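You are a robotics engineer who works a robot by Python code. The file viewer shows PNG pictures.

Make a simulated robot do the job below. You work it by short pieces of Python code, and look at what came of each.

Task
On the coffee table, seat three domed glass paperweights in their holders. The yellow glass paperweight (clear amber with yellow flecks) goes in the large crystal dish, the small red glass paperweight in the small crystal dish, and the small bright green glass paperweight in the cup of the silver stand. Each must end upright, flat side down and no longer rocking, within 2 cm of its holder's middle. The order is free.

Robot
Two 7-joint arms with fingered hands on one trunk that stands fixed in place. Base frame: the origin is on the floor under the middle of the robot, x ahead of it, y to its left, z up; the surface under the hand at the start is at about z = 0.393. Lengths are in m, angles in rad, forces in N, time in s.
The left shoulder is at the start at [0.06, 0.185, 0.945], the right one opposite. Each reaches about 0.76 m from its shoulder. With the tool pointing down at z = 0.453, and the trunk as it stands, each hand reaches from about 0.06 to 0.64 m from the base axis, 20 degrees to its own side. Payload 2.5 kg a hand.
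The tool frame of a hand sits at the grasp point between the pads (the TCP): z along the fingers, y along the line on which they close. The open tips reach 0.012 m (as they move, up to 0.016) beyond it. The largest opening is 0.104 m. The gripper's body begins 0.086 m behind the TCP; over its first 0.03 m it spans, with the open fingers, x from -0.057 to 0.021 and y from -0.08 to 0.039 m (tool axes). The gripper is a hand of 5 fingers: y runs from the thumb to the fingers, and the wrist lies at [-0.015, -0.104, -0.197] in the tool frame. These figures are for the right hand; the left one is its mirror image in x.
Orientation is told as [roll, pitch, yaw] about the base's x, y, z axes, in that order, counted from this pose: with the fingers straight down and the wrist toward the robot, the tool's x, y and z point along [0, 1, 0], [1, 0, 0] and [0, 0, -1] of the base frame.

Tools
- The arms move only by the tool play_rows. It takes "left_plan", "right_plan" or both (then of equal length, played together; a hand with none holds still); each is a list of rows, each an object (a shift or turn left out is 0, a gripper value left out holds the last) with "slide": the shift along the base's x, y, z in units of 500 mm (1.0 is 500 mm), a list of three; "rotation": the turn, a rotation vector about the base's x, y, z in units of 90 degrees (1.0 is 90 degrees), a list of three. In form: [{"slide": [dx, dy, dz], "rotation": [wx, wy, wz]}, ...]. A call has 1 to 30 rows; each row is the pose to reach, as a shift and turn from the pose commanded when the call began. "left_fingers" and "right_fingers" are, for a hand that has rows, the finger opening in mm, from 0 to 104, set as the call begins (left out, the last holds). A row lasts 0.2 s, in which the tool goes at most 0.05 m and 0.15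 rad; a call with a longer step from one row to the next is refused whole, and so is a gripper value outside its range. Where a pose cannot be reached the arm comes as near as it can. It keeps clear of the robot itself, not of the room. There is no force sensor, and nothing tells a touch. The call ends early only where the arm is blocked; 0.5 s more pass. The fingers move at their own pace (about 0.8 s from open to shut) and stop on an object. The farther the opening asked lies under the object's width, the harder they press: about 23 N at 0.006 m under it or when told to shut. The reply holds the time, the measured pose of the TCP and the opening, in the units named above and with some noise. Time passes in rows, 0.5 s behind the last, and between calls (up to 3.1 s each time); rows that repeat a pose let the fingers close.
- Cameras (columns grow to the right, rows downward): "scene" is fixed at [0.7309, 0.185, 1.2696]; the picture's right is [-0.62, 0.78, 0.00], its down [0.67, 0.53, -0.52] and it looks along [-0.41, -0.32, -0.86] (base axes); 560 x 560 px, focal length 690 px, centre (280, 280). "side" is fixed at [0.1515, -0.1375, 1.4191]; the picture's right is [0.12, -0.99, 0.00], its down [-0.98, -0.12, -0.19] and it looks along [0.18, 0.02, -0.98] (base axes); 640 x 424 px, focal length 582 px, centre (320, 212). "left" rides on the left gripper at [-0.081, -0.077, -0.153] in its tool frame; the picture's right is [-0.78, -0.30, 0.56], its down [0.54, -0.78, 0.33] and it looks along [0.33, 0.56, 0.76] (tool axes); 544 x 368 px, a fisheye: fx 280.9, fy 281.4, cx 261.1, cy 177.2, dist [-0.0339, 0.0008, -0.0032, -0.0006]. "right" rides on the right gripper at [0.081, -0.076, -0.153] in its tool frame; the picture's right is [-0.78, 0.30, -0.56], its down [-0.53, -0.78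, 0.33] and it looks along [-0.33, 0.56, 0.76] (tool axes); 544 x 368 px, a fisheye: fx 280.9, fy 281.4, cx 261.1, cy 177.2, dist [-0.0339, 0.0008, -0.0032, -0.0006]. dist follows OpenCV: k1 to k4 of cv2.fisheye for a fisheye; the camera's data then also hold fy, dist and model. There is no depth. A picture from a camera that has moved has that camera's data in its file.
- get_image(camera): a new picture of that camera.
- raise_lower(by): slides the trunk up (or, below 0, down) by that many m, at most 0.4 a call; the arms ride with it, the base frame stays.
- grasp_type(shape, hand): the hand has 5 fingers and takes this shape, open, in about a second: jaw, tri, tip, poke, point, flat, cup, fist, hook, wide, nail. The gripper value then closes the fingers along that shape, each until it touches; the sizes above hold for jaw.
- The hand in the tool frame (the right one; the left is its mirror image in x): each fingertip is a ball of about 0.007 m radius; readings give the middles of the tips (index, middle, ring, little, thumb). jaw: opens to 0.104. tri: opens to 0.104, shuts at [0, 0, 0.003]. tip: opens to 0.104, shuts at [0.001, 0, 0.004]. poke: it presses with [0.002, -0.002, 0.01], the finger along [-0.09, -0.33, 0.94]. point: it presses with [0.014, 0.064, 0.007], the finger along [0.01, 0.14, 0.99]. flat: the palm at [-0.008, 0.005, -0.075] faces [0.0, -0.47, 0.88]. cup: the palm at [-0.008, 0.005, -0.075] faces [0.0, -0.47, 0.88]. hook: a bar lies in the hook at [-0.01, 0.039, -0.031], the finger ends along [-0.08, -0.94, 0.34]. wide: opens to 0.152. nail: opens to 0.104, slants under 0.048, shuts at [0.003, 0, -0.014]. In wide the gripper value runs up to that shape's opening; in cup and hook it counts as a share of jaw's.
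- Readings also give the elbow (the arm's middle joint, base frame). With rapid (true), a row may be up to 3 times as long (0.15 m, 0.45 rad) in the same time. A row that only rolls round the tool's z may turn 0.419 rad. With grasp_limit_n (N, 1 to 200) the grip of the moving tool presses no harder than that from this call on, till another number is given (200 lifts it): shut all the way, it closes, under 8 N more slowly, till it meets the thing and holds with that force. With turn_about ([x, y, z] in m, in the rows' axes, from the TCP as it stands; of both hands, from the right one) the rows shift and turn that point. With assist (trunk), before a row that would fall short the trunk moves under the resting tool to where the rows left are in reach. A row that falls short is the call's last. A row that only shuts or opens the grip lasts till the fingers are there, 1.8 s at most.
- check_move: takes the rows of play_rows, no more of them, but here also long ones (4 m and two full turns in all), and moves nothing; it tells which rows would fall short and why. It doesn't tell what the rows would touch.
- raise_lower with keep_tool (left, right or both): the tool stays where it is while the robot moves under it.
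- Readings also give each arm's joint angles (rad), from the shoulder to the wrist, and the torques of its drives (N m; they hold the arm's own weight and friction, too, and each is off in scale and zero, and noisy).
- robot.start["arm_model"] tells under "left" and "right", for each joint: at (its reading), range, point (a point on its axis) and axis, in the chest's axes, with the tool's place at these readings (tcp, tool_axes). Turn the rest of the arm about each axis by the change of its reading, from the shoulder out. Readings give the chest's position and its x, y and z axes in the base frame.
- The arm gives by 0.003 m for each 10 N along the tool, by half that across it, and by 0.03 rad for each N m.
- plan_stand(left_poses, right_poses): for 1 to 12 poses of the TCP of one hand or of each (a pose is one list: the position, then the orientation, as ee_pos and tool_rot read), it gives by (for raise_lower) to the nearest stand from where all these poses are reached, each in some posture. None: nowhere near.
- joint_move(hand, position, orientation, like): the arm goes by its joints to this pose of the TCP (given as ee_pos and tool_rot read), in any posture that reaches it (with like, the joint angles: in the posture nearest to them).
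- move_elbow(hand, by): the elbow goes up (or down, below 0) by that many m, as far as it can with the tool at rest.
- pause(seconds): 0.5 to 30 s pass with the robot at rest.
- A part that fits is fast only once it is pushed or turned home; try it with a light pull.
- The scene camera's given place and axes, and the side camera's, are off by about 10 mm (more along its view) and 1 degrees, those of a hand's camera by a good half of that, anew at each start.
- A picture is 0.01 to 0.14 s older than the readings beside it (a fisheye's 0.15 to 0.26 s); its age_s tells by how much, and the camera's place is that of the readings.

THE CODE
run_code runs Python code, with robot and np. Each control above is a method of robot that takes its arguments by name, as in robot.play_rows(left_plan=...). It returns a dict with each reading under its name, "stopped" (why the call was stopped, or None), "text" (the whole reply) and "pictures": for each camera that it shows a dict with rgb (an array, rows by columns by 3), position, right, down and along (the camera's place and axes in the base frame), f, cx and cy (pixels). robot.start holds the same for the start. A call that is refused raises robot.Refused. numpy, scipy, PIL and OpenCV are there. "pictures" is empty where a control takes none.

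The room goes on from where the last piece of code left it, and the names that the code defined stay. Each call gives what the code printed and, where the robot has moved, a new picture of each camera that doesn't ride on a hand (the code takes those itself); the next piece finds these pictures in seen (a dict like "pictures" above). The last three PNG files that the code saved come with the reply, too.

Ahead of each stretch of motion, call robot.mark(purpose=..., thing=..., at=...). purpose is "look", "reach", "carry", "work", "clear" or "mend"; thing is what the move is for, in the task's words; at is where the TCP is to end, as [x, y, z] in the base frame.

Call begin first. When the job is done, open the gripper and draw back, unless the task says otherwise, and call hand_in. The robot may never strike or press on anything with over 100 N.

Request:
begin()

```text
The code runs in /workdir/runs/start0.
clock: 0.0
left_ee_pos: [0.4089, 0.0697, 0.7076]
left_tool_rot: [0.0, -0.001, -0.001]
left_width: 0.1034
left_shape: jaw
left_fingertips: [[-0.0055, 0.0585, 0.0025], [0.0107, 0.0592, 0.0037], [0.0276, 0.0602, 0.0005], [0.0433, 0.0575, -0.0185], [-0.0005, -0.059, 0.0018]]
left_joint angles: [0.372, 0.014, -0.449, 2.243, -0.115, -1.986, 0.391]
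left_joint torques: [7.06, -1.53, 1.15, 2.81, -0.27, 0.68, -0.01]
left_elbow: [0.1746, 0.18, 0.7001]
right_ee_pos: [0.414, -0.2989, 0.657]
right_tool_rot: [0.002, 0.0, 0.0]
right_width: 0.1036
right_shape: jaw
right_fingertips: [[0.005, 0.0582, 0.003], [-0.0114, 0.0584, 0.0032], [-0.0281, 0.0589, -0.0001], [-0.0425, 0.0568, -0.0192], [-0.0002, -0.0591, 0.002]]
right_joint angles: [-0.017, 1.159, -0.106, 2.115, 0.806, -1.131, 0.599]
right_joint torques: [5.46, 5.89, 4.47, 2.35, -0.41, 0.64, -0.05]
right_elbow: [0.0775, -0.4309, 0.8334]
trunk travel left (down, up): [-0.34, 0.6]
chest position: [0.0005, 0.0005, 0.9441]
chest axes: [[1.0, -0.0004, 0.0], [0.0004, 1.0, 0.0], [0.0, 0.0, 1.0]]
at 0 s; pictures: scene, side
```

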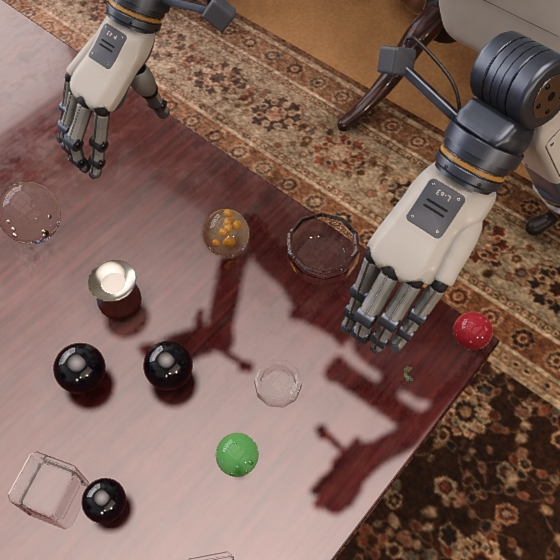

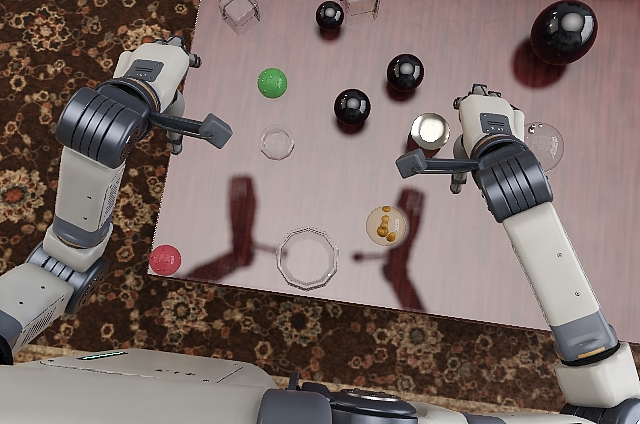

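```python
from PIL import Image
import cv2
print(robot.start.keys())
P={}
for c in ['scene','side','left','right']:
    r=robot.get_image(camera=c)
    P[c]=r['pictures'][c]
    print(c,{k:v for k,v in P[c].items() if k!='rgb'})
def sv(p,name,box=None,s=2):
    im=Image.fromarray(p['rgb'])
    if box: im=im.crop(box)
    im=im.resize((int(im.width*s),int(im.height*s)),Image.LANCZOS); im.save(name)
sv(P['scene'],'a.png',s=2.2)
sv(P['side'],'b.png',box=(130,0,600,320),s=3)
im=np.vstack([P['left']['rgb'],P['right']['rgb']])
sv({'rgb':im},'c.png',s=2)
print(robot.start['arm_model'])
```

```text
dict_keys(['stopped', 'text', 'clock', 'left_ee_pos', 'left_tool_rot', 'left_width', 'left_shape', 'left_fingertips', 'left_joint angles', 'left_joint torques', 'left_elbow', 'right_ee_pos', 'right_tool_rot', 'right_width', 'right_shape', 'right_fingertips', 'right_joint angles', 'right_joint torques', 'right_elbow', 'trunk travel left (down, up)', 'chest position', 'chest axes', 'pictures', 'arm_model'])
scene {'position': array([0.7309, 0.185 , 1.2696]), 'right': array([-0.6227,  0.7825,  0.    ]), 'down': array([ 0.6692,  0.5325, -0.5183]), 'along': array([-0.4056, -0.3228, -0.8552]), 'f': 689.7, 'cx': 280.0, 'cy': 280.0, 'age_s': 0.118}
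side {'position': array([ 0.1515, -0.1375,  1.4191]), 'right': array([ 0.1177, -0.9931,  0.    ]), 'down': array([-0.9759, -0.1156, -0.1851]), 'along': array([ 0.1838,  0.0218, -0.9827]), 'f': 582.5, 'cx': 320.0, 'cy': 212.0, 'age_s': 0.11}
left {'position': array([ 0.3309, -0.0123,  0.861 ]), 'right': array([-0.2971, -0.7761, -0.5563]), 'down': array([-0.7768,  0.5353, -0.3319]), 'along': array([ 0.5553,  0.3336, -0.7618]), 'f': 280.9, 'cx': 261.1, 'cy': 177.2, 'fy': 281.4, 'dist': array([-0.0339,  0.0008, -0.0032, -0.0006]), 'model': 'fisheye', 'age_s': 0.212}
right {'position': array([ 0.337 , -0.2181,  0.8107]), 'right': array([ 0.2965, -0.7762,  0.5564]), 'down': array([-0.7767, -0.535 , -0.3324]), 'along': array([ 0.5558, -0.3337, -0.7615]), 'f': 280.9, 'cx': 261.1, 'cy': 177.2, 'fy': 281.4, 'dist': array([-0.0339,  0.0008, -0.0032, -0.0006]), 'model': 'fisheye', 'age_s': 0.235}
{'left': {'at': [0.37263, 0.01431, -0.44872, 2.24257, -0.11432, -1.98706, 0.3906], 'range': [[-1.15192, 2.96706], [-0.40143, 2.56563], [-2.56563, 2.56563], [0.03491, 2.51327], [-2.86234, 2.86234], [-2.00713, 2.00713], [-3.00197, 3.00197]], 'point': [[0.06, 0.1262, 0.0], [0.06, 0.185, 0.0], [0.0895, 0.1862, -0.0754], [0.1751, 0.1802, -0.245], [0.2272, 0.146, -0.1864], [0.3036, 0.0844, -0.0393], [0.3367, 0.0844, -0.0832]], 'axis': [[0.0, -1.0, 0.0], [0.9314, 0.0, 0.364], [-0.364, -0.0143, 0.9313], [-0.3993, -0.9009, -0.1699], [-0.4322, 0.3484, -0.8318], [-0.3044, -0.9246, -0.2291], [-0.6016, 0.0001, 0.7988]], 'slides': [False, False, False, False, False, False, False], 'tcp': [0.408, 0.0694, -0.2366], 'tool_axes': [[0.0003, 1.0, 0.0001], [1.0, -0.0003, -0.0002], [-0.0002, 0.0001, -1.0]]}, 'right': {'at': [-0.01693, 1.15942, -0.10559, 2.11464, 0.80721, -1.1315, 0.599], 'range': [[-1.15192, 2.96706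], [-0.40143, 2.56563], [-2.56563, 2.56563], [0.03491, 2.51327], [-2.86234, 2.86234], [-2.00713, 2.00713], [-3.00197, 3.00197]], 'point': [[0.06, -0.1262, 0.0], [0.06, -0.185, 0.0], [0.0595, -0.2592, -0.0324], [0.078, -0.4316, -0.1102], [0.1591, -0.4044, -0.1091], [0.3099, -0.3142, -0.0897], [0.343, -0.3142, -0.1336]], 'axis': [[0.0, -1.0, 0.0], [-0.9999, 0.0, 0.0169], [-0.0068, -0.9166, -0.3998], [0.1208, -0.3976, 0.9096], [0.8529, 0.5104, 0.1098], [0.4504, -0.8258, 0.3394], [0.6016, -0.0002, -0.7988]], 'slides': [False, False, False, False, False, False, False], 'tcp': [0.4143, -0.2992, -0.287], 'tool_axes': [[-0.0001, 1.0, -0.0004], [1.0, 0.0001, -0.0003], [-0.0003, -0.0004, -1.0]]}}
at 0 s; pictures: a.png, b.png, c.png
```

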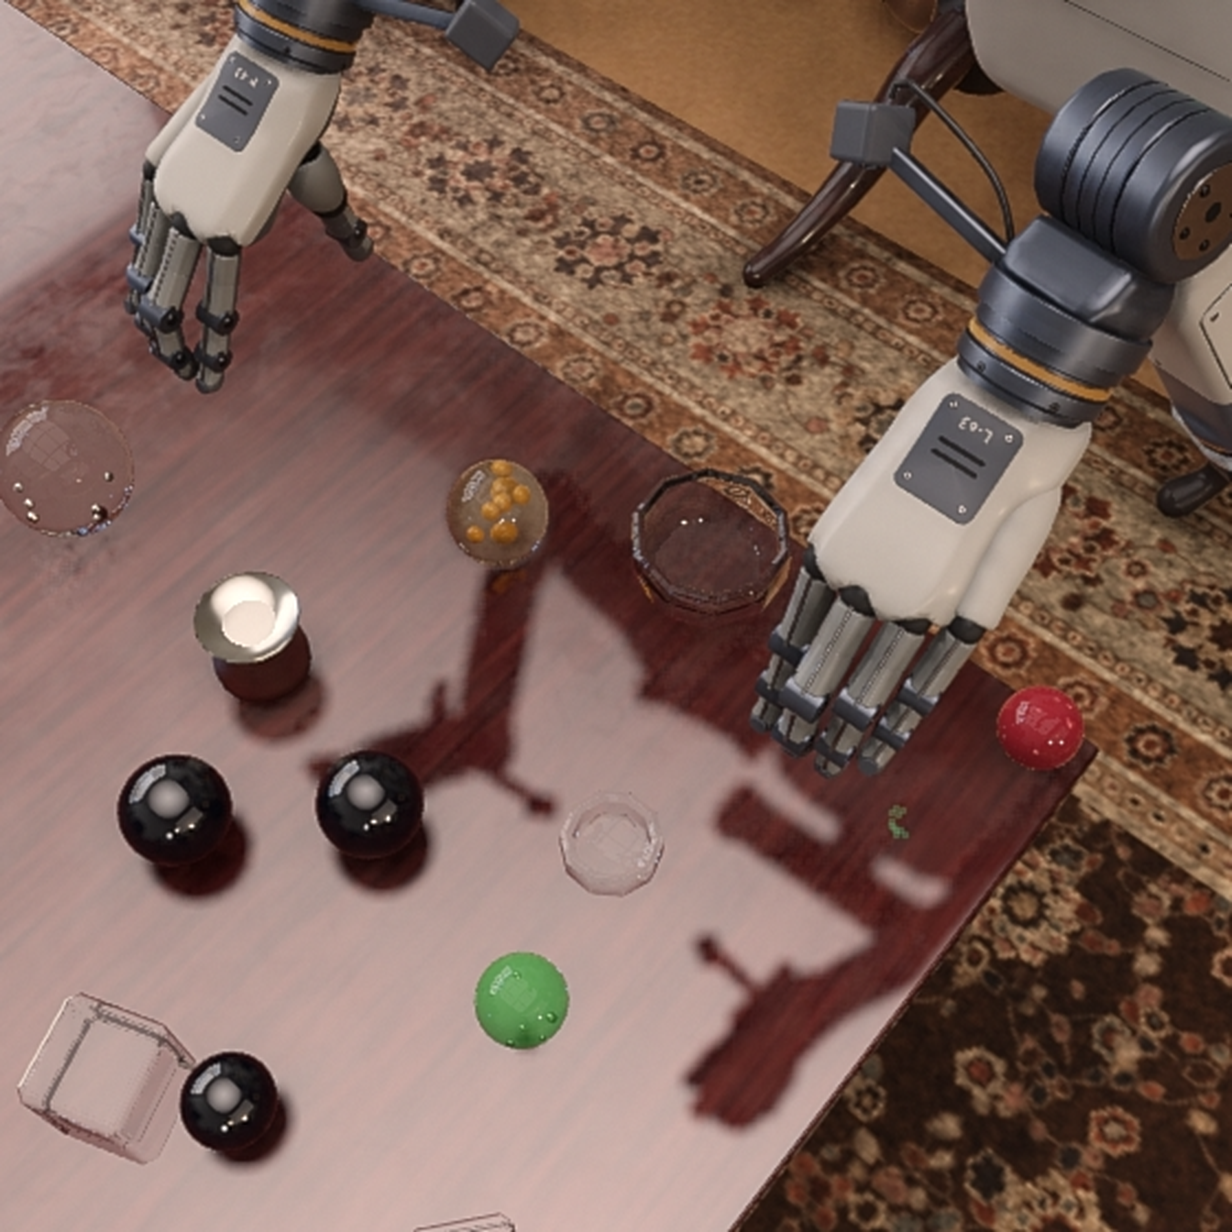

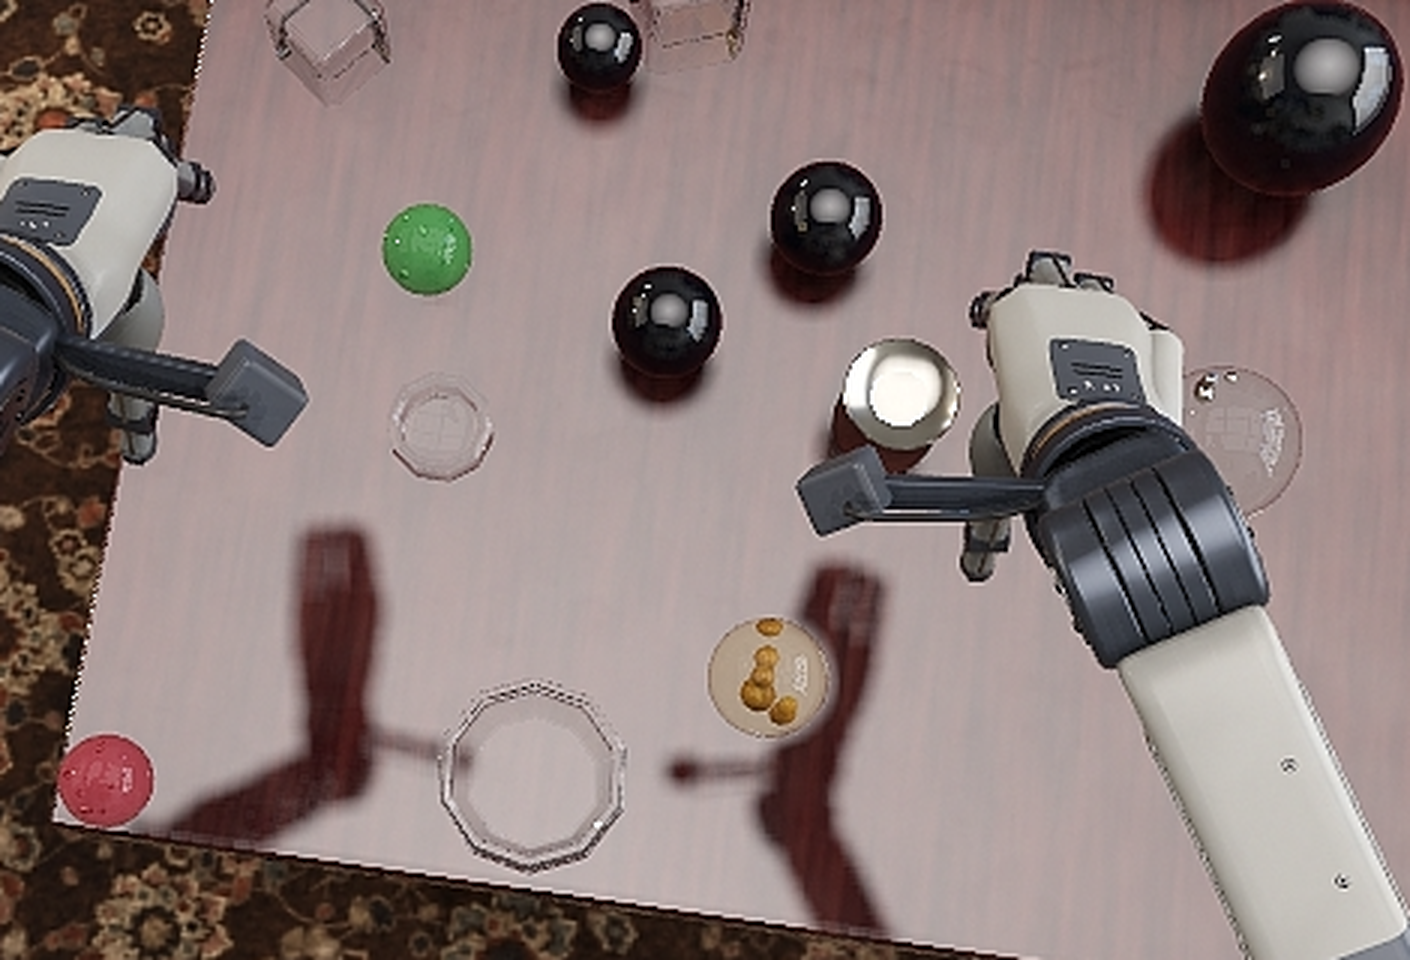

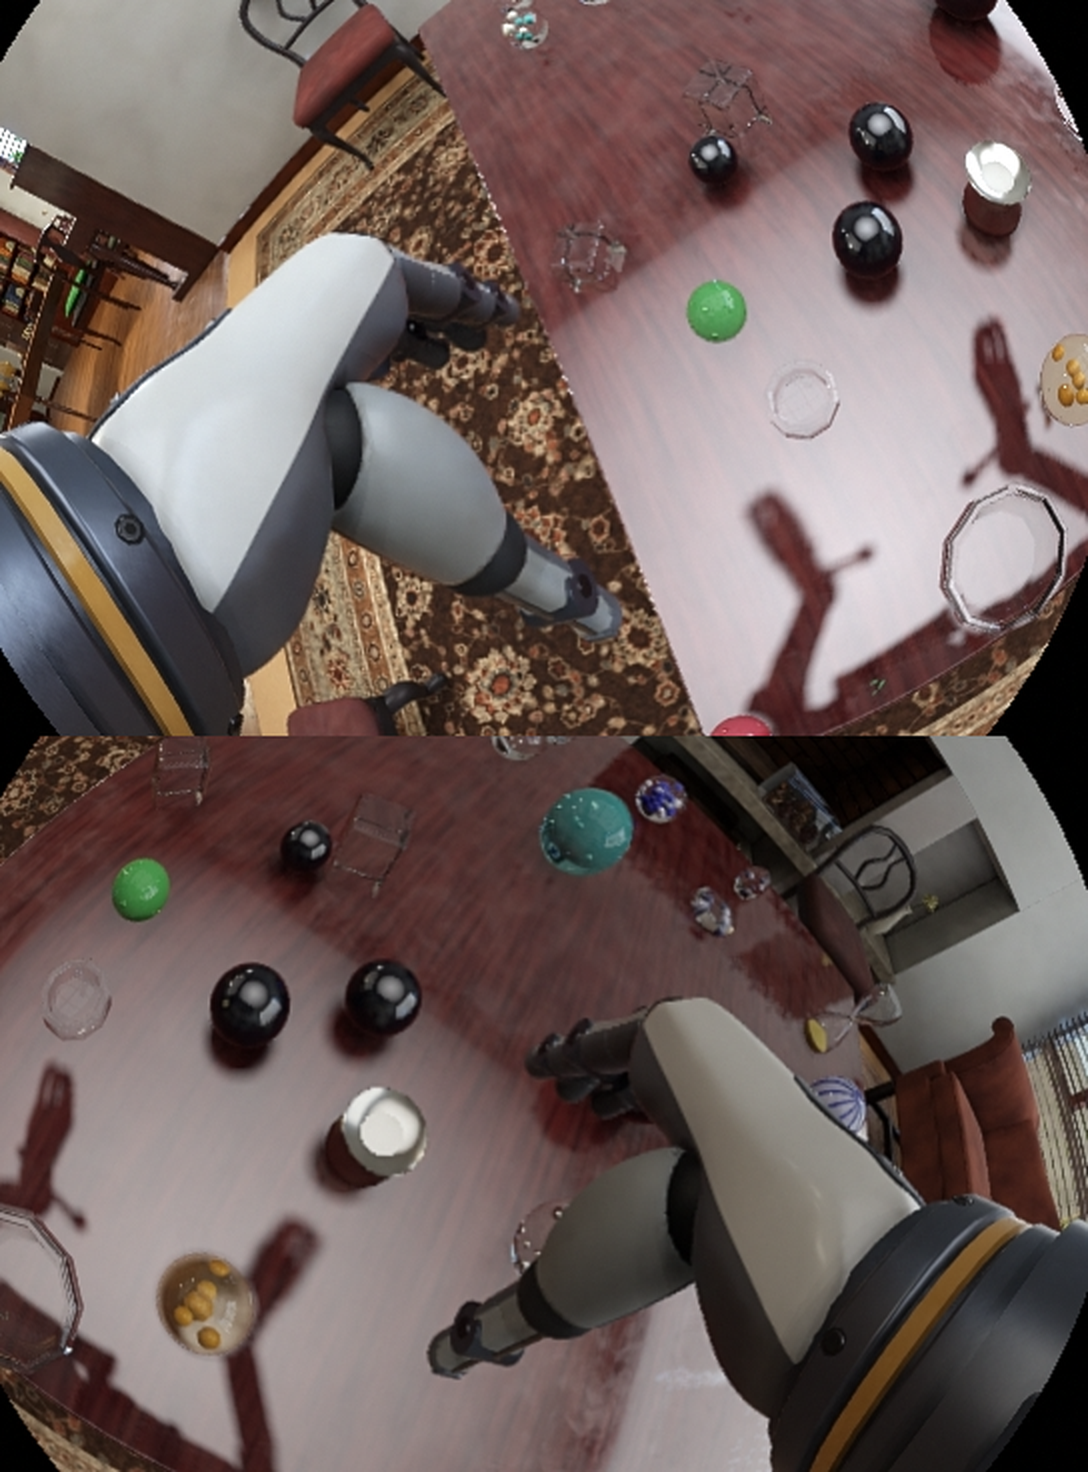

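```python
def ray(p,u,v):
    if p.get('model')=='fisheye':
        K=np.array([[p['f'],0,p['cx']],[0,p['fy'],p['cy']],[0,0,1.]])
        xy=cv2.fisheye.undistortPoints(np.array([[[u,v]]],float),K,np.array(p['dist']).reshape(4,1))[0,0]
    else: xy=np.array([(u-p['cx'])/p['f'],(v-p['cy'])/p['f']])
    d=p['along']+xy[0]*p['right']+xy[1]*p['down']
    return d/np.linalg.norm(d)
def proj(p,X):
    X=np.atleast_2d(X)-p['position']
    c=np.stack([X@p['right'],X@p['down'],X@p['along']],1)
    if p.get('model')=='fisheye':
        r=np.hypot(c[:,0],c[:,1]); th=np.arctan2(r,c[:,2]); k=p['dist']
        td=th*(1+k[0]*th**2+k[1]*th**4+k[2]*th**6+k[3]*th**8)
        return np.stack([p['cx']+p['f']*td*c[:,0]/r,p['cy']+p['fy']*td*c[:,1]/r],1)
    return np.stack([p['cx']+p['f']*c[:,0]/c[:,2],p['cy']+p['f']*c[:,1]/c[:,2]],1)
def onz(p,u,v,z):
    d=ray(p,u,v); return p['position']+d*(z-p['position'][2])/d[2]
def tri(obs):
    A=np.zeros((3,3));b=np.zeros(3)
    for p,(u,v) in obs:
        d=ray(p,u,v);M=np.eye(3)-np.outer(d,d);A+=M;b+=M@p['position']
    X=np.linalg.solve(A,b)
    return X,[np.round(proj(p,X)[0]-uv,1) for p,uv in obs]
O={'yellow':{'scene':(226,233),'side':(386.5,225.7),'right':(103,283.5)},
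'red':{'scene':(472.7,330.7),'side':(165.3,260),'left':(371,372)},
'green':{'scene':(237,454.5),'side':(272.5,83.3),'left':(358.5,155.5),'right':(70.5,76.5)},
'stand':{'scene':(112.3,280.7),'side':(430.7,131.3),'left':(499,86),'right':(192,198)},
'small':{'scene':(278,383.6),'side':(277,142.7),'left':(401.5,200),'right':(38,131.5)},
'large':{'scene':(323,246),'side':(307.7,258.3),'left':(502,279),'right':(5,277)},
'b1':{'scene':(168,365.5),'side':(352.3,107),'left':(433.7,119.5),'right':(125,134.5)},
'b2':{'scene':(79.5,368.5),'side':(405.5,72.7),'left':(440.5,68),'right':(191.7,131)},
'b3':{'scene':(104.3,501),'side':(330,15.7),'left':(356.7,80),'right':(153,55.5)},
}
for k,o in O.items():
    X,e=tri([(P[c],uv) for c,uv in o.items()]);print(k,X.round(4),e)
def tiles(names,name,h=36,s=5):
    rows=[]
    for k in names:
        row=[]
        for c in ['scene','side','left','right']:
            if c in O[k]:
                u,v=[int(round(t)) for t in O[k][c]]
                im=Image.fromarray(P[c]['rgb']).crop((u-h,v-h,u+h,v+h)).resize((2*h*s,2*h*s),Image.BICUBIC)
                row.append(np.array(im))
            else: row.append(np.zeros((2*h*s,2*h*s,3),np.uint8))
        rows.append(np.hstack(row))
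    Image.fromarray(np.vstack(rows)).save(name)
tiles(['yellow','red','green'],'a.png',h=32,s=6)
tiles(['stand','small','large'],'b.png',h=44,s=4)
```

```text
yellow [ 0.3293 -0.2321  0.4498] [array([1.3, 1.5]), array([ 1.6, -3.7]), array([-1.7,  4.8])]
red [0.2268 0.1283 0.4236] [array([3.8, 1. ]), array([ 5.8, -1.3]), array([-2.2,  2.2])]
green [ 0.562  -0.0098  0.4345] [array([4.4, 1.7]), array([ 3.8, -1.2]), array([0.8, 0.1]), array([-0.9, -0.9])]
stand [ 0.4936 -0.2868  0.4709] [array([3.8, 2.2]), array([ 0.1, -2.2]), array([2.1, 0.6]), array([2.6, 0.2])]
small [ 0.4565 -0.0316  0.4277] [array([3.1, 1.6]), array([ 3.9, -2. ]), array([0.5, 0.4]), array([-2. ,  0.1])]
large [ 0.2599 -0.1096  0.4444] [array([0.6, 3.1]), array([ 3.4, -3.8]), array([0.6, 2.3]), array([-2.6,  3.2])]
b1 [ 0.5306 -0.154   0.4446] [array([3.8, 1.5]), array([ 2.3, -1.5]), array([1.6, 0.3]), array([-0. , -1.1])]
b2 [ 0.6052 -0.2392  0.4444] [array([4.8, 2.3]), array([ 1. , -1.2]), array([1.8, 0.1]), array([ 1.9, -0.9])]
b3 [ 0.7024 -0.095   0.4354] [array([5.4, 2.5]), array([ 2.3, -0.1]), array([ 1.3, -0.4]), array([ 0.9, -1.5])]
at 0 s; pictures: a.png, b.png
```

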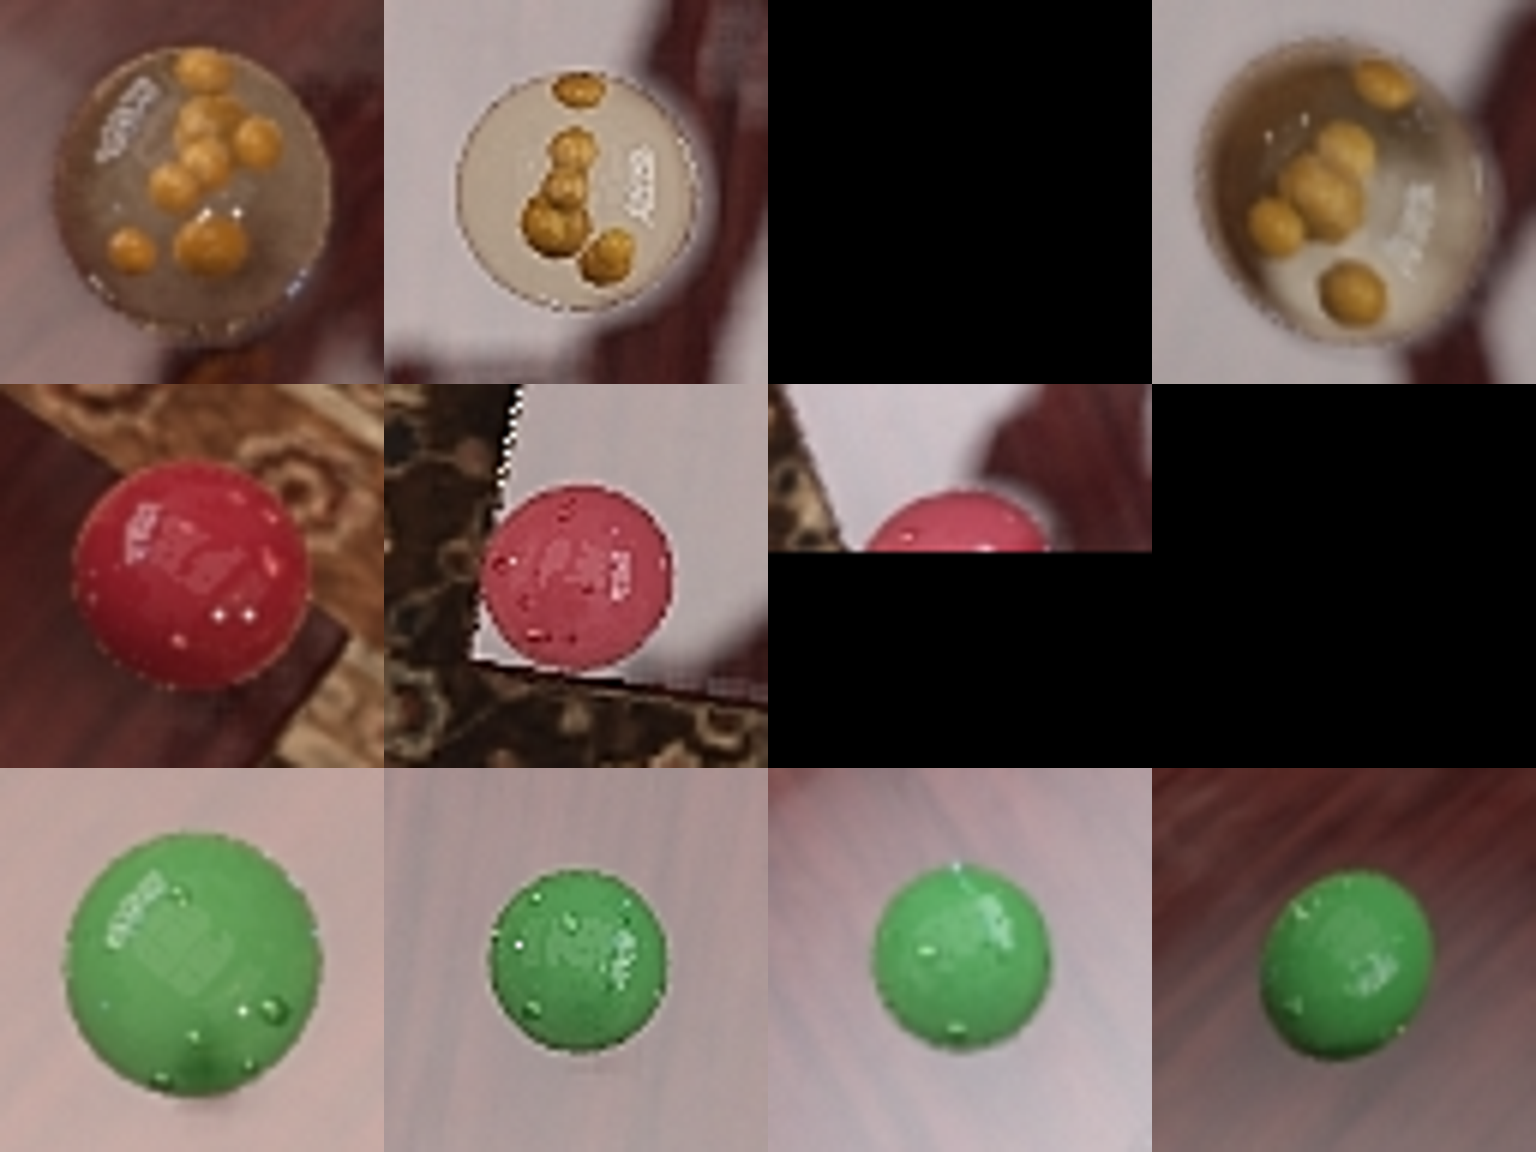

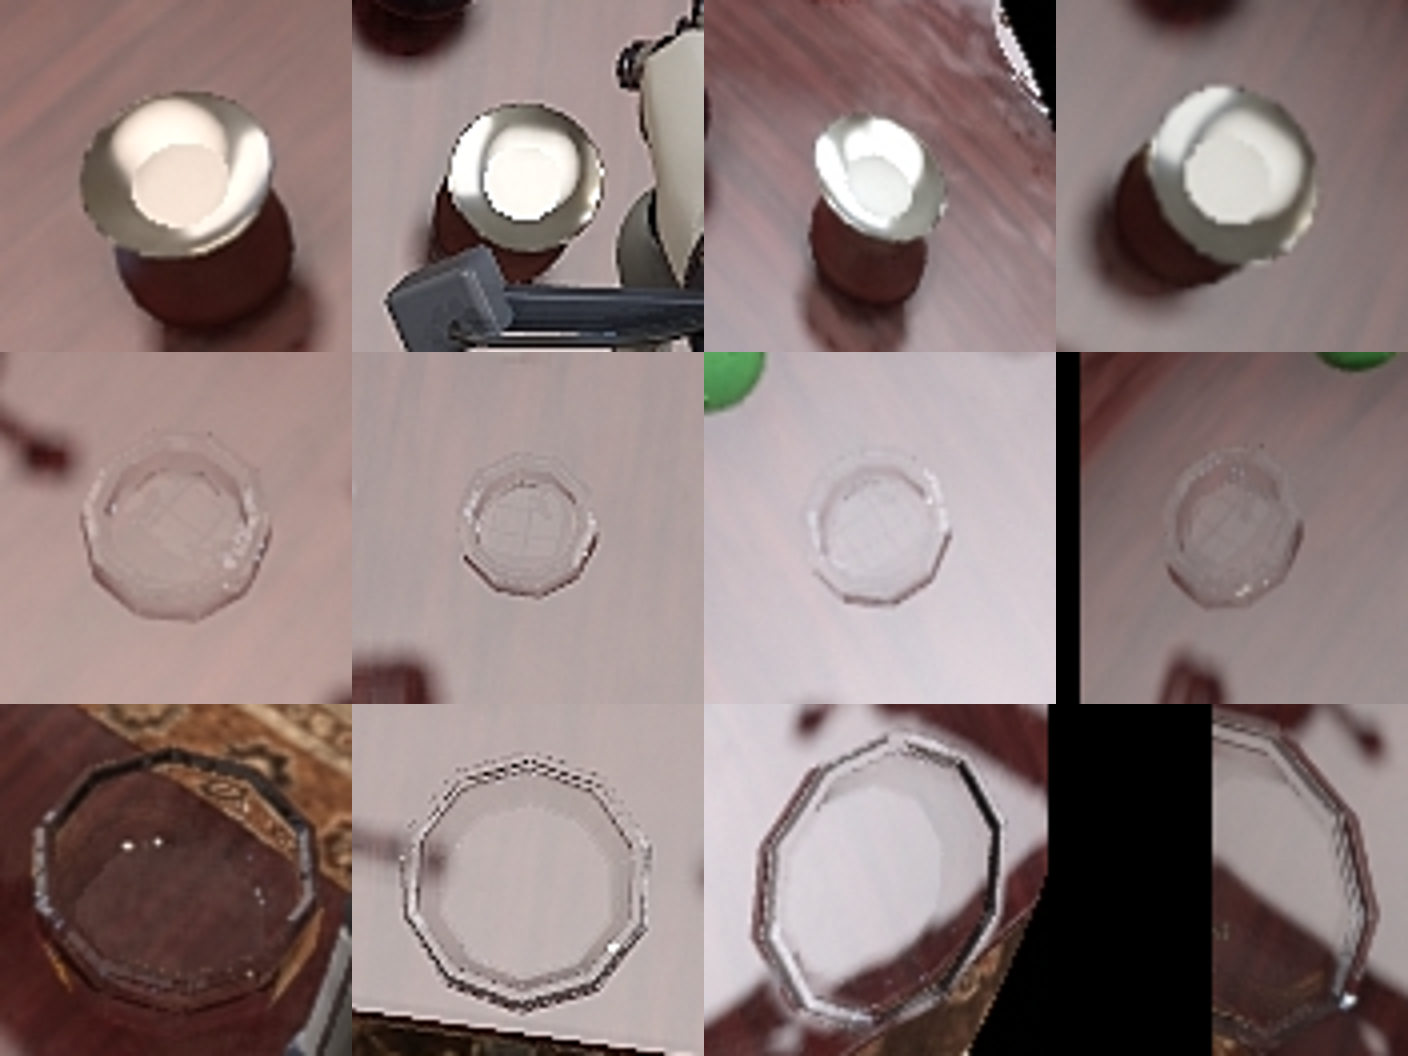

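```python
from scipy.optimize import least_squares
from scipy.ndimage import map_coordinates, gaussian_filter
from scipy.spatial.transform import Rotation as Rot
def avg(c,n=6):
    ps=[robot.get_image(camera=c)['pictures'][c] for _ in range(n)]
    p=dict(ps[-1]); p['rgb']=np.mean([q['rgb'] for q in ps],0).round().astype(np.uint8)
    for k in ['position','right','down','along']: p[k]=np.mean([q[k] for q in ps],0)
    return p
P0={c:avg(c) for c in P}
def circ_pts(p,d,ang,n=72):
    a=np.cross(d,[0,0,1.]) if abs(d[2])<0.95 else np.cross(d,[1.,0,0]); a/=np.linalg.norm(a); b=np.cross(d,a)
    t=np.linspace(0,2*np.pi,n,endpoint=False)
    return np.cos(ang)*d+np.sin(ang)*(np.outer(np.cos(t),a)+np.outer(np.sin(t),b))
def fit_outline(p,uv,ang,w=0.18,it=3):
    img=gaussian_filter(p['rgb'].astype(float),(0.6,0.6,0))
    d=ray(p,*uv)
    for _ in range(it):
        fs=np.linspace(1-w,1+w,41)
        px=np.array([proj(p,p['position']+circ_pts(p,d,ang*f)) for f in fs])
        val=np.stack([map_coordinates(img[...,k],[px[...,1]-0.0,px[...,0]-0.0],order=1,mode='nearest') for k in range(3)],-1)
        g=np.linalg.norm(np.gradient(val,axis=0),axis=-1)
        i=g.argmax(0); pts=px[i,np.arange(px.shape[1])]
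        ok=(i>0)&(i<40)&(pts[:,0]>1)&(pts[:,1]>1)&(pts[:,0]<img.shape[1]-2)&(pts[:,1]<img.shape[0]-2)
        pts=pts[ok]
        R=np.array([ray(p,*q) for q in pts])
        def f(x):
            dd=ray(p,x[0],x[1]); return (np.arccos(np.clip(R@dd,-1,1))-x[2])*p['f']
        s=least_squares(f,[*proj(p,p['position']+d)[0],ang],loss='cauchy',f_scale=0.4,x_scale=[1,1,0.003])
        d=ray(p,*s.x[:2]); ang=s.x[2]; w=max(0.1,w*0.7)
    return s.x,pts,np.median(abs(s.fun))
rad={'yellow':.034,'red':.027,'green':.028,'b1':.033,'b2':.033,'b3':.028}
F={};ims=[]
for k in rad:
    X,_=tri([(P0[c],uv) for c,uv in O[k].items()])
    row=[]
    for c in ['scene','side','left','right']:
        tile=np.zeros((256,256,3),np.uint8)
        if c in O[k] and not (k=='red' and c=='left'):
            dist=np.linalg.norm(X-P0[c]['position'])
            x,pts,e=fit_outline(P0[c],O[k][c],np.arcsin(rad[k]/dist))
            F[k,c]=x; print(k,c,x.round(4),'r',round(dist*np.sin(x[2]),4),round(e,2))
            u,v=int(x[0])-32,int(x[1])-32
            tile=np.array(Image.fromarray(P0[c]['rgb']).crop((u,v,u+64,v+64)).resize((256,256),Image.BICUBIC))
            for q in proj(P0[c],P0[c]['position']+circ_pts(P0[c],ray(P0[c],*x[:2]),x[2],36)):
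                cv2.circle(tile,(int((q[0]-u+.5)*4),int((q[1]-v+.5)*4)),1,(0,255,255),-1)
        row.append(tile)
    ims.append(np.hstack(row))
Image.fromarray(np.vstack(ims)).save('a.png')
sv(P0['side'],'b.png',s=2.4)
```

```text
yellow scene [2.254443e+02 2.321750e+02 3.370000e-02] r 0.0338 0.38
yellow side [3.852887e+02 2.255316e+02 3.400000e-02] r 0.0337 0.3
yellow right [1.021126e+02 2.839162e+02 8.880000e-02] r 0.032 0.28
red scene [4.724037e+02 3.303188e+02 2.680000e-02] r 0.0264 0.31
red side [1.647651e+02 2.600152e+02 2.570000e-02] r 0.0266 0.27
green scene [2.366660e+02 4.541312e+02 3.010000e-02] r 0.0263 0.14
green side [2.719879e+02 8.286980e+01 2.490000e-02] r 0.0268 0.14
green left [3.577566e+02 1.552900e+02 5.370000e-02] r 0.0261 0.22
green right [6.97794e+01 7.66451e+01 5.31000e-02] r 0.0258 0.22
b1 scene [1.677645e+02 3.654387e+02 3.440000e-02] r 0.0315 0.31
b1 side [3.518595e+02 1.067782e+02 3.060000e-02] r 0.032 0.19
b1 left [4.332835e+02 1.189347e+02 6.380000e-02] r 0.0308 0.29
b1 right [1.245996e+02 1.339438e+02 7.240000e-02] r 0.0303 0.24
b2 scene [7.935350e+01 3.676356e+02 3.460000e-02] r 0.0324 0.22
b2 side [4.048971e+02 7.234450e+01 3.030000e-02] r 0.0328 0.16
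b2 left [4.399479e+02 6.801730e+01 5.820000e-02] r 0.0319 0.25
b2 right [1.913609e+02 1.303627e+02 6.750000e-02] r 0.0307 0.36
b3 scene [1.036110e+02 5.000815e+02 2.890000e-02] r 0.0254 0.16
b3 side [3.29441e+02 1.52481e+01 2.26000e-02] r 0.0255 0.24
b3 left [3.560997e+02 7.989240e+01 4.250000e-02] r 0.0243 0.26
b3 right [1.524207e+02 5.514570e+01 4.470000e-02] r 0.024 0.27
at 0 s; pictures: a.png, b.png
```

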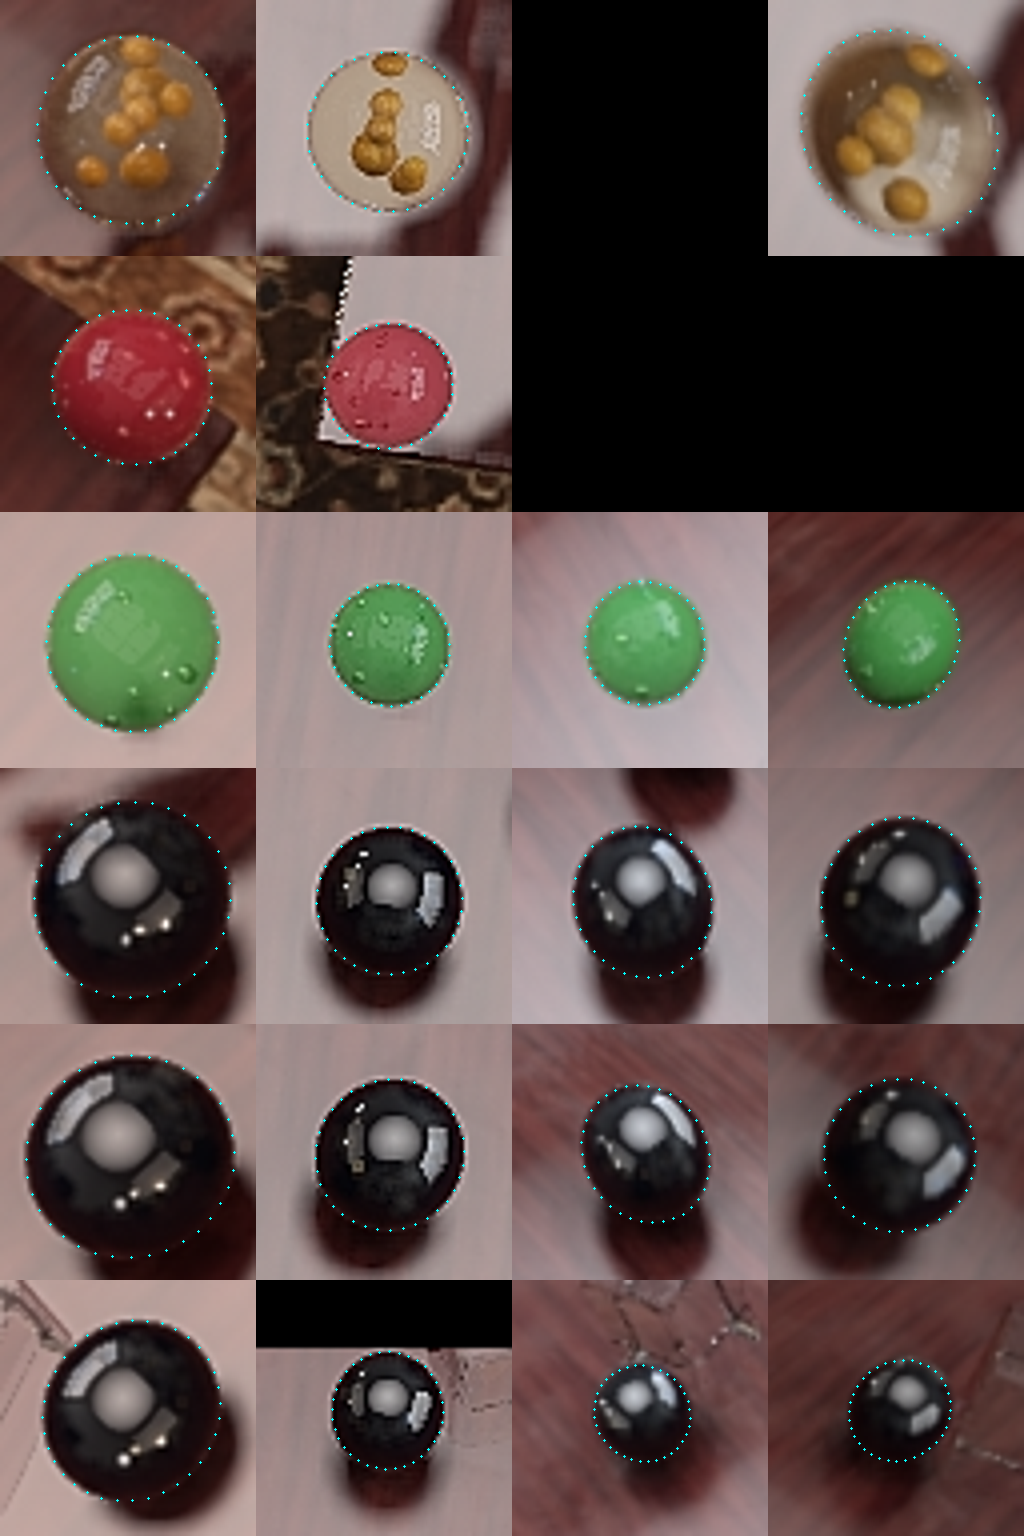

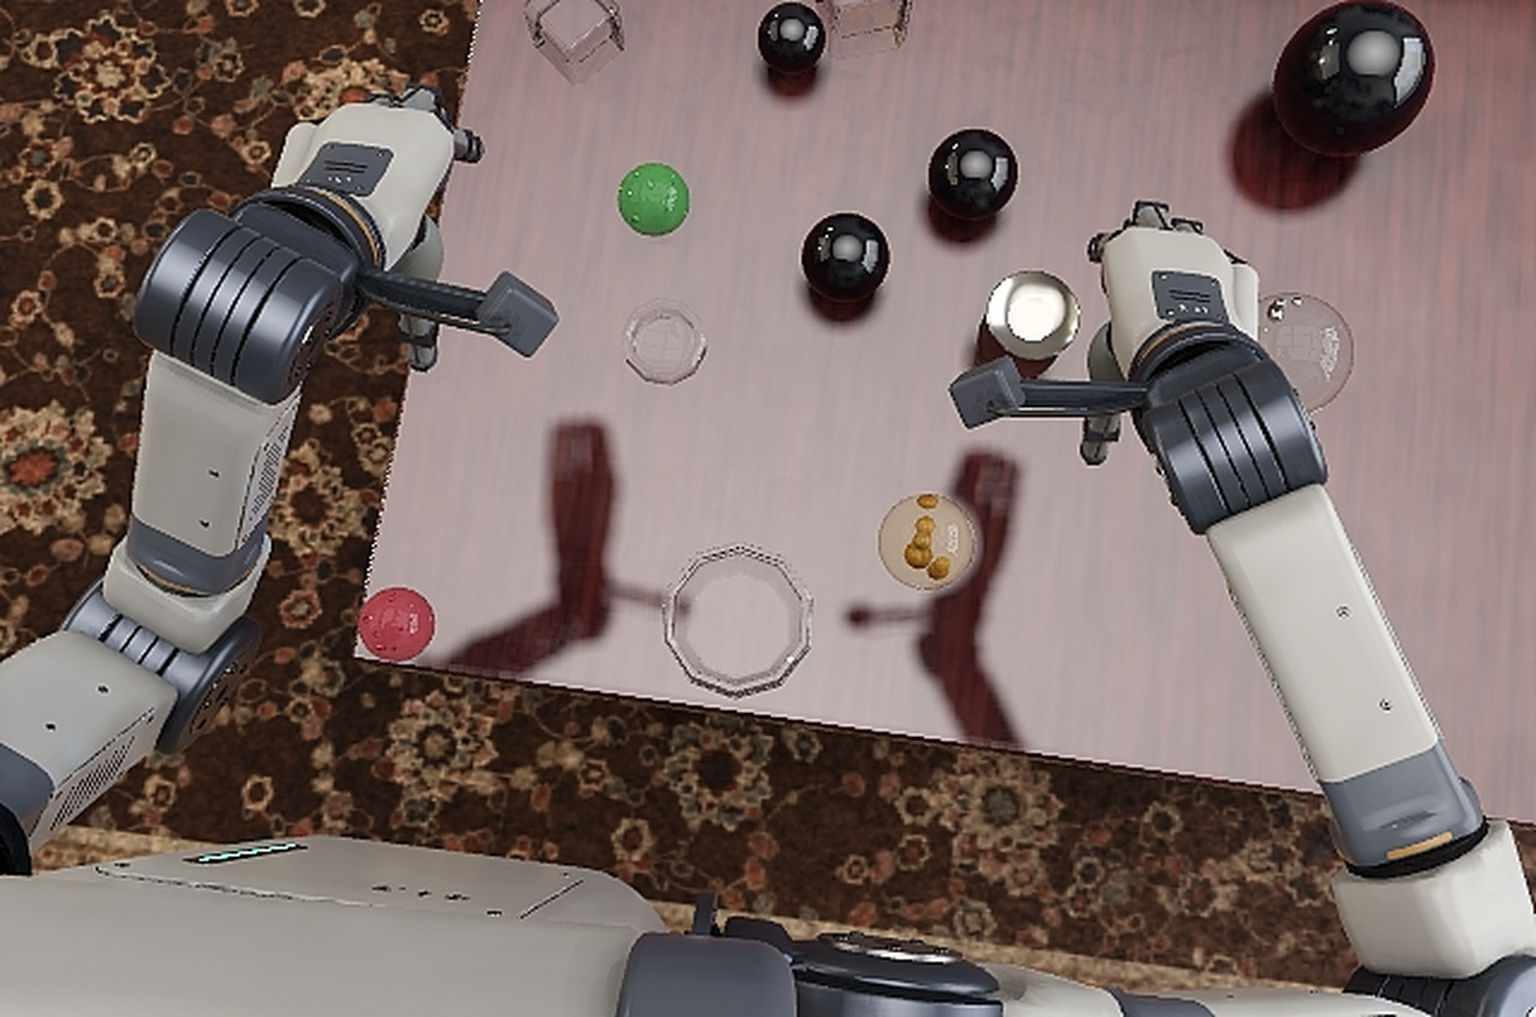

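```python
R0=np.array([[0,1,0],[1,0,0],[0,0,-1.]]).T
def Rtool(rpy): return Rot.from_euler('xyz',rpy).as_matrix()@R0
def tips(r,h): return np.array(r[h+'_ee_pos'])+np.array(r[h+'_fingertips'])@Rtool(r[h+'_tool_rot']).T
S=robot.start
def crop_mark(p,uv,pts,h=40,s=5,rads=None):
    u,v=int(uv[0])-h,int(uv[1])-h
    t=np.array(Image.fromarray(p['rgb']).crop((u,v,u+2*h,v+2*h)).resize((2*h*s,2*h*s),Image.BICUBIC))
    for i,q in enumerate(pts):
        c=(int((q[0]-u+.5)*s),int((q[1]-v+.5)*s))
        cv2.circle(t,c,2,(0,255,255),-1)
        if rads is not None: cv2.circle(t,c,int(rads[i]*s),(0,255,0),1)
    cv2.putText(t,f'{u},{v}',(2,14),0,0.5,(255,255,0),1)
    return t
rows=[]
for h in ['left','right']:
    T=tips(S,h)
    for idx in [0,4]:
        row=[]
        for c in ['scene','side',h]:
            q=proj(P0[c],T); rr=0.007*P0[c]['f']/np.linalg.norm(T-P0[c]['position'],axis=1)
            print(h,idx,c,q[idx].round(1))
            row.append(crop_mark(P0[c],q[idx],q,h=32,s=6,rads=rr))
        rows.append(np.hstack(row))
Image.fromarray(np.vstack(rows)).save('a.png')
```

```text
left 0 scene [356.3 336.9]
left 0 side [195.7  59.9]
left 0 left [244.3 160.1]
left 4 scene [430.1 255.1]
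left 4 side [177.1 144.9]
left 4 left [289.7 309.6]
right 0 scene [ 92.5 184.3]
right 0 side [459.3 101.4]
right 0 right [276.1 161.4]
right 4 scene [160.4 122.2]
right 4 side [456.9 183.5]
right 4 right [230.7 311. ]
at 0 s; pictures: a.png
```

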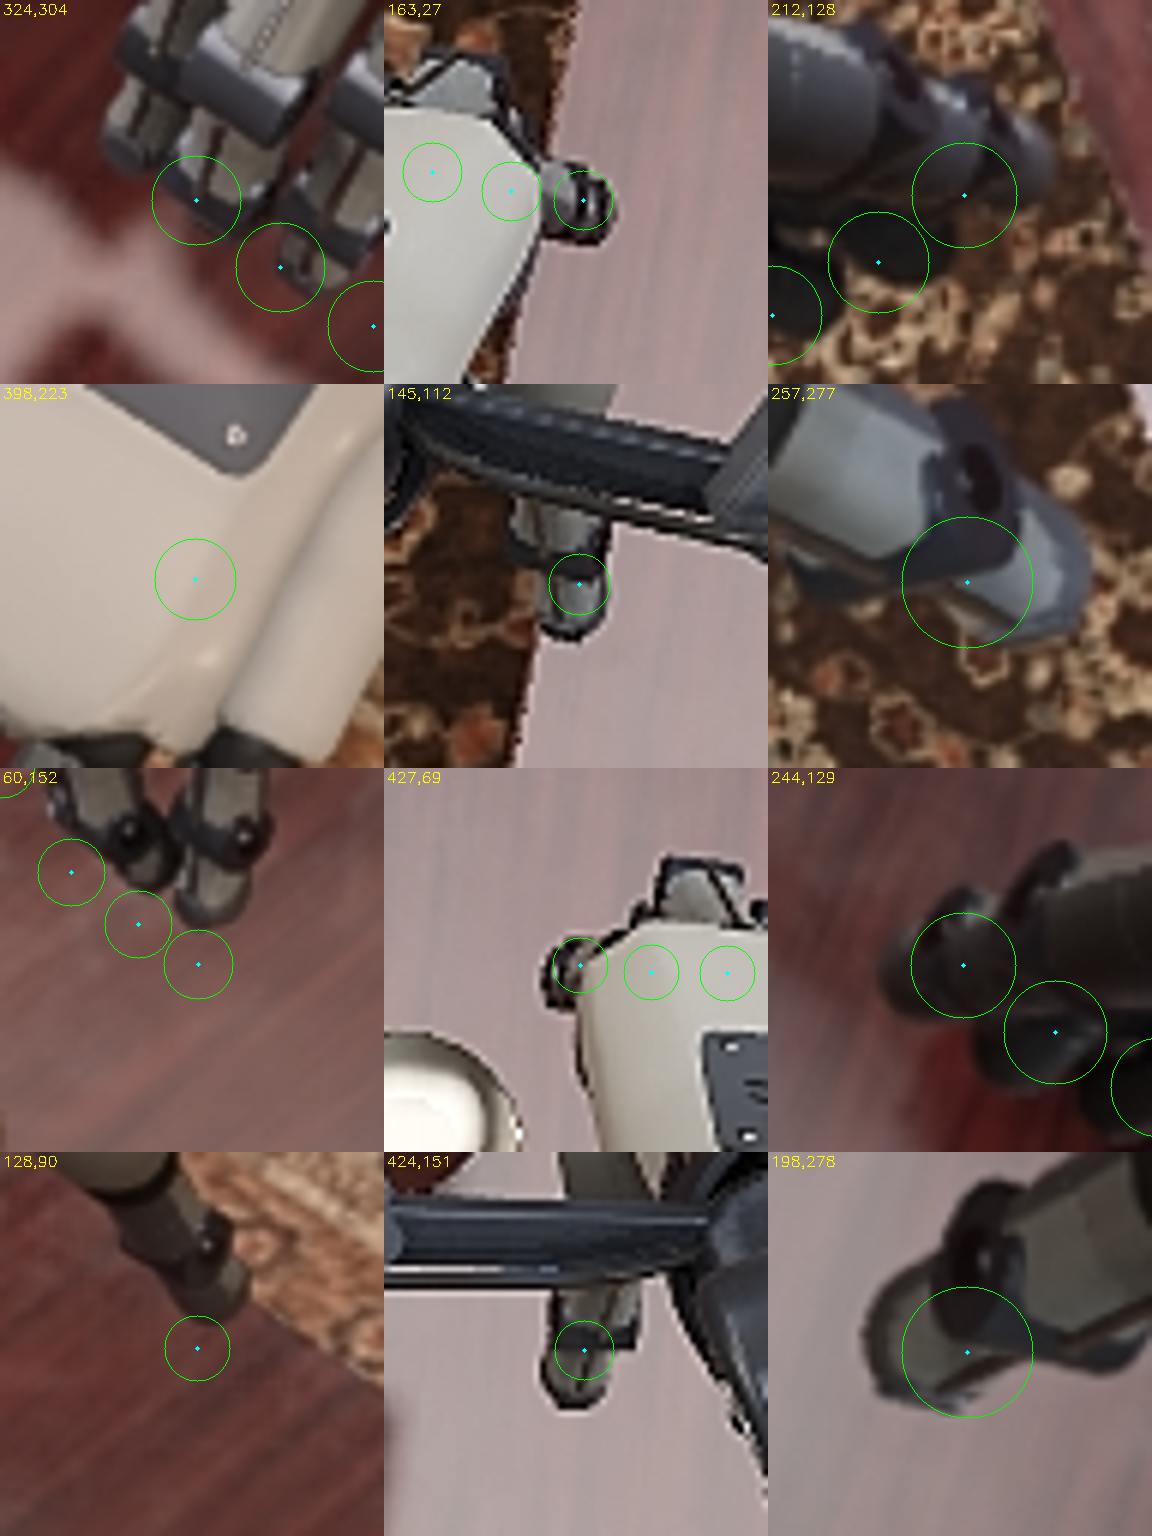

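```python
def edge_pts(p,a,b,n=14,w=4):
    img=gaussian_filter(p['rgb'].astype(float),(0.8,0.8,0))
    a=np.array(a,float);b=np.array(b,float);t=(b-a)/np.linalg.norm(b-a);nn=np.array([-t[1],t[0]])
    out=[]
    for s in np.linspace(0,1,n):
        c=a+(b-a)*s; off=np.linspace(-w,w,41)
        val=0
        for j in range(-2,3):
            px=c+np.outer(off,nn)+t*j
            val=val+np.stack([map_coordinates(img[...,k],[px[:,1],px[:,0]],order=1) for k in range(3)],-1)
        g=np.linalg.norm(np.gradient(val,axis=0),axis=1); out.append(c+nn*off[g.argmax()])
    return np.array(out)
E={('side','front'):np.vstack([edge_pts(P0['side'],(228,284),(400,307),8),edge_pts(P0['side'],(440,313),(540,329),4)]),
('side','left'):np.vstack([edge_pts(P0['side'],(199,5),(194,35),3),edge_pts(P0['side'],(168,160),(153,240),5)]),
('scene','left'):edge_pts(P0['scene'],(420,442),(335,554),8),
('scene','front'):edge_pts(P0['scene'],(178,125),(290,201),8,w=5),
('left','left'):np.vstack([edge_pts(P0['left'],(230,58),(275,168),6,w=6),edge_pts(P0['left'],(290,208),(346,352),8,w=6)]),
}
ims=[]
for c in ['scene','side','left']:
    t=np.array(Image.fromarray(P0[c]['rgb']).resize((P0[c]['rgb'].shape[1]*2,P0[c]['rgb'].shape[0]*2),Image.BICUBIC))
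    for (cc,e),pts in E.items():
        if cc==c:
            for q in pts: cv2.circle(t,(int(q[0]*2+1),int(q[1]*2+1)),2,(0,255,255),-1)
            print(cc,e,np.array([onz(P0[c],*q,0.393)[:2] for q in pts]).round(4).tolist())
    Image.fromarray(t).save(f'e_{c}.png')
```

```text
scene left [[0.3946, 0.1509], [0.4221, 0.1493], [0.4491, 0.1485], [0.4753, 0.1477], [0.501, 0.1466], [0.526, 0.1459], [0.5505, 0.1451], [0.5744, 0.1444]]
scene front [[0.1718, -0.4798], [0.1738, -0.4411], [0.1763, -0.4032], [0.1773, -0.3664], [0.1792, -0.3302], [0.1796, -0.2951], [0.1814, -0.2604], [0.1827, -0.2265]]
side front [[0.1956, 0.0302], [0.1943, -0.0133], [0.1937, -0.0568], [0.1924, -0.1001], [0.1918, -0.1434], [0.1906, -0.1865], [0.1903, -0.2296], [0.1891, -0.2725], [0.1877, -0.3423], [0.1864, -0.4005], [0.1848, -0.4584], [0.1839, -0.5163]]
side left [[0.718, 0.1645], [0.6866, 0.1655], [0.6553, 0.1642], [0.4065, 0.1704], [0.3687, 0.1705], [0.3315, 0.1733], [0.2947, 0.1741], [0.2583, 0.175]]
left left [[1.1542, 0.1611], [1.0122, 0.1571], [0.9034, 0.1588], [0.8167, 0.1671], [0.7406, 0.1675], [0.6722, 0.1587], [0.5706, 0.1577], [0.5242, 0.1587], [0.4803, 0.1601], [0.4382, 0.1607], [0.3972, 0.1617], [0.3566, 0.1604], [0.316, 0.1616], [0.2748, 0.1616]]
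at 0 s; pictures: e_scene.png, e_side.png, e_left.png
```

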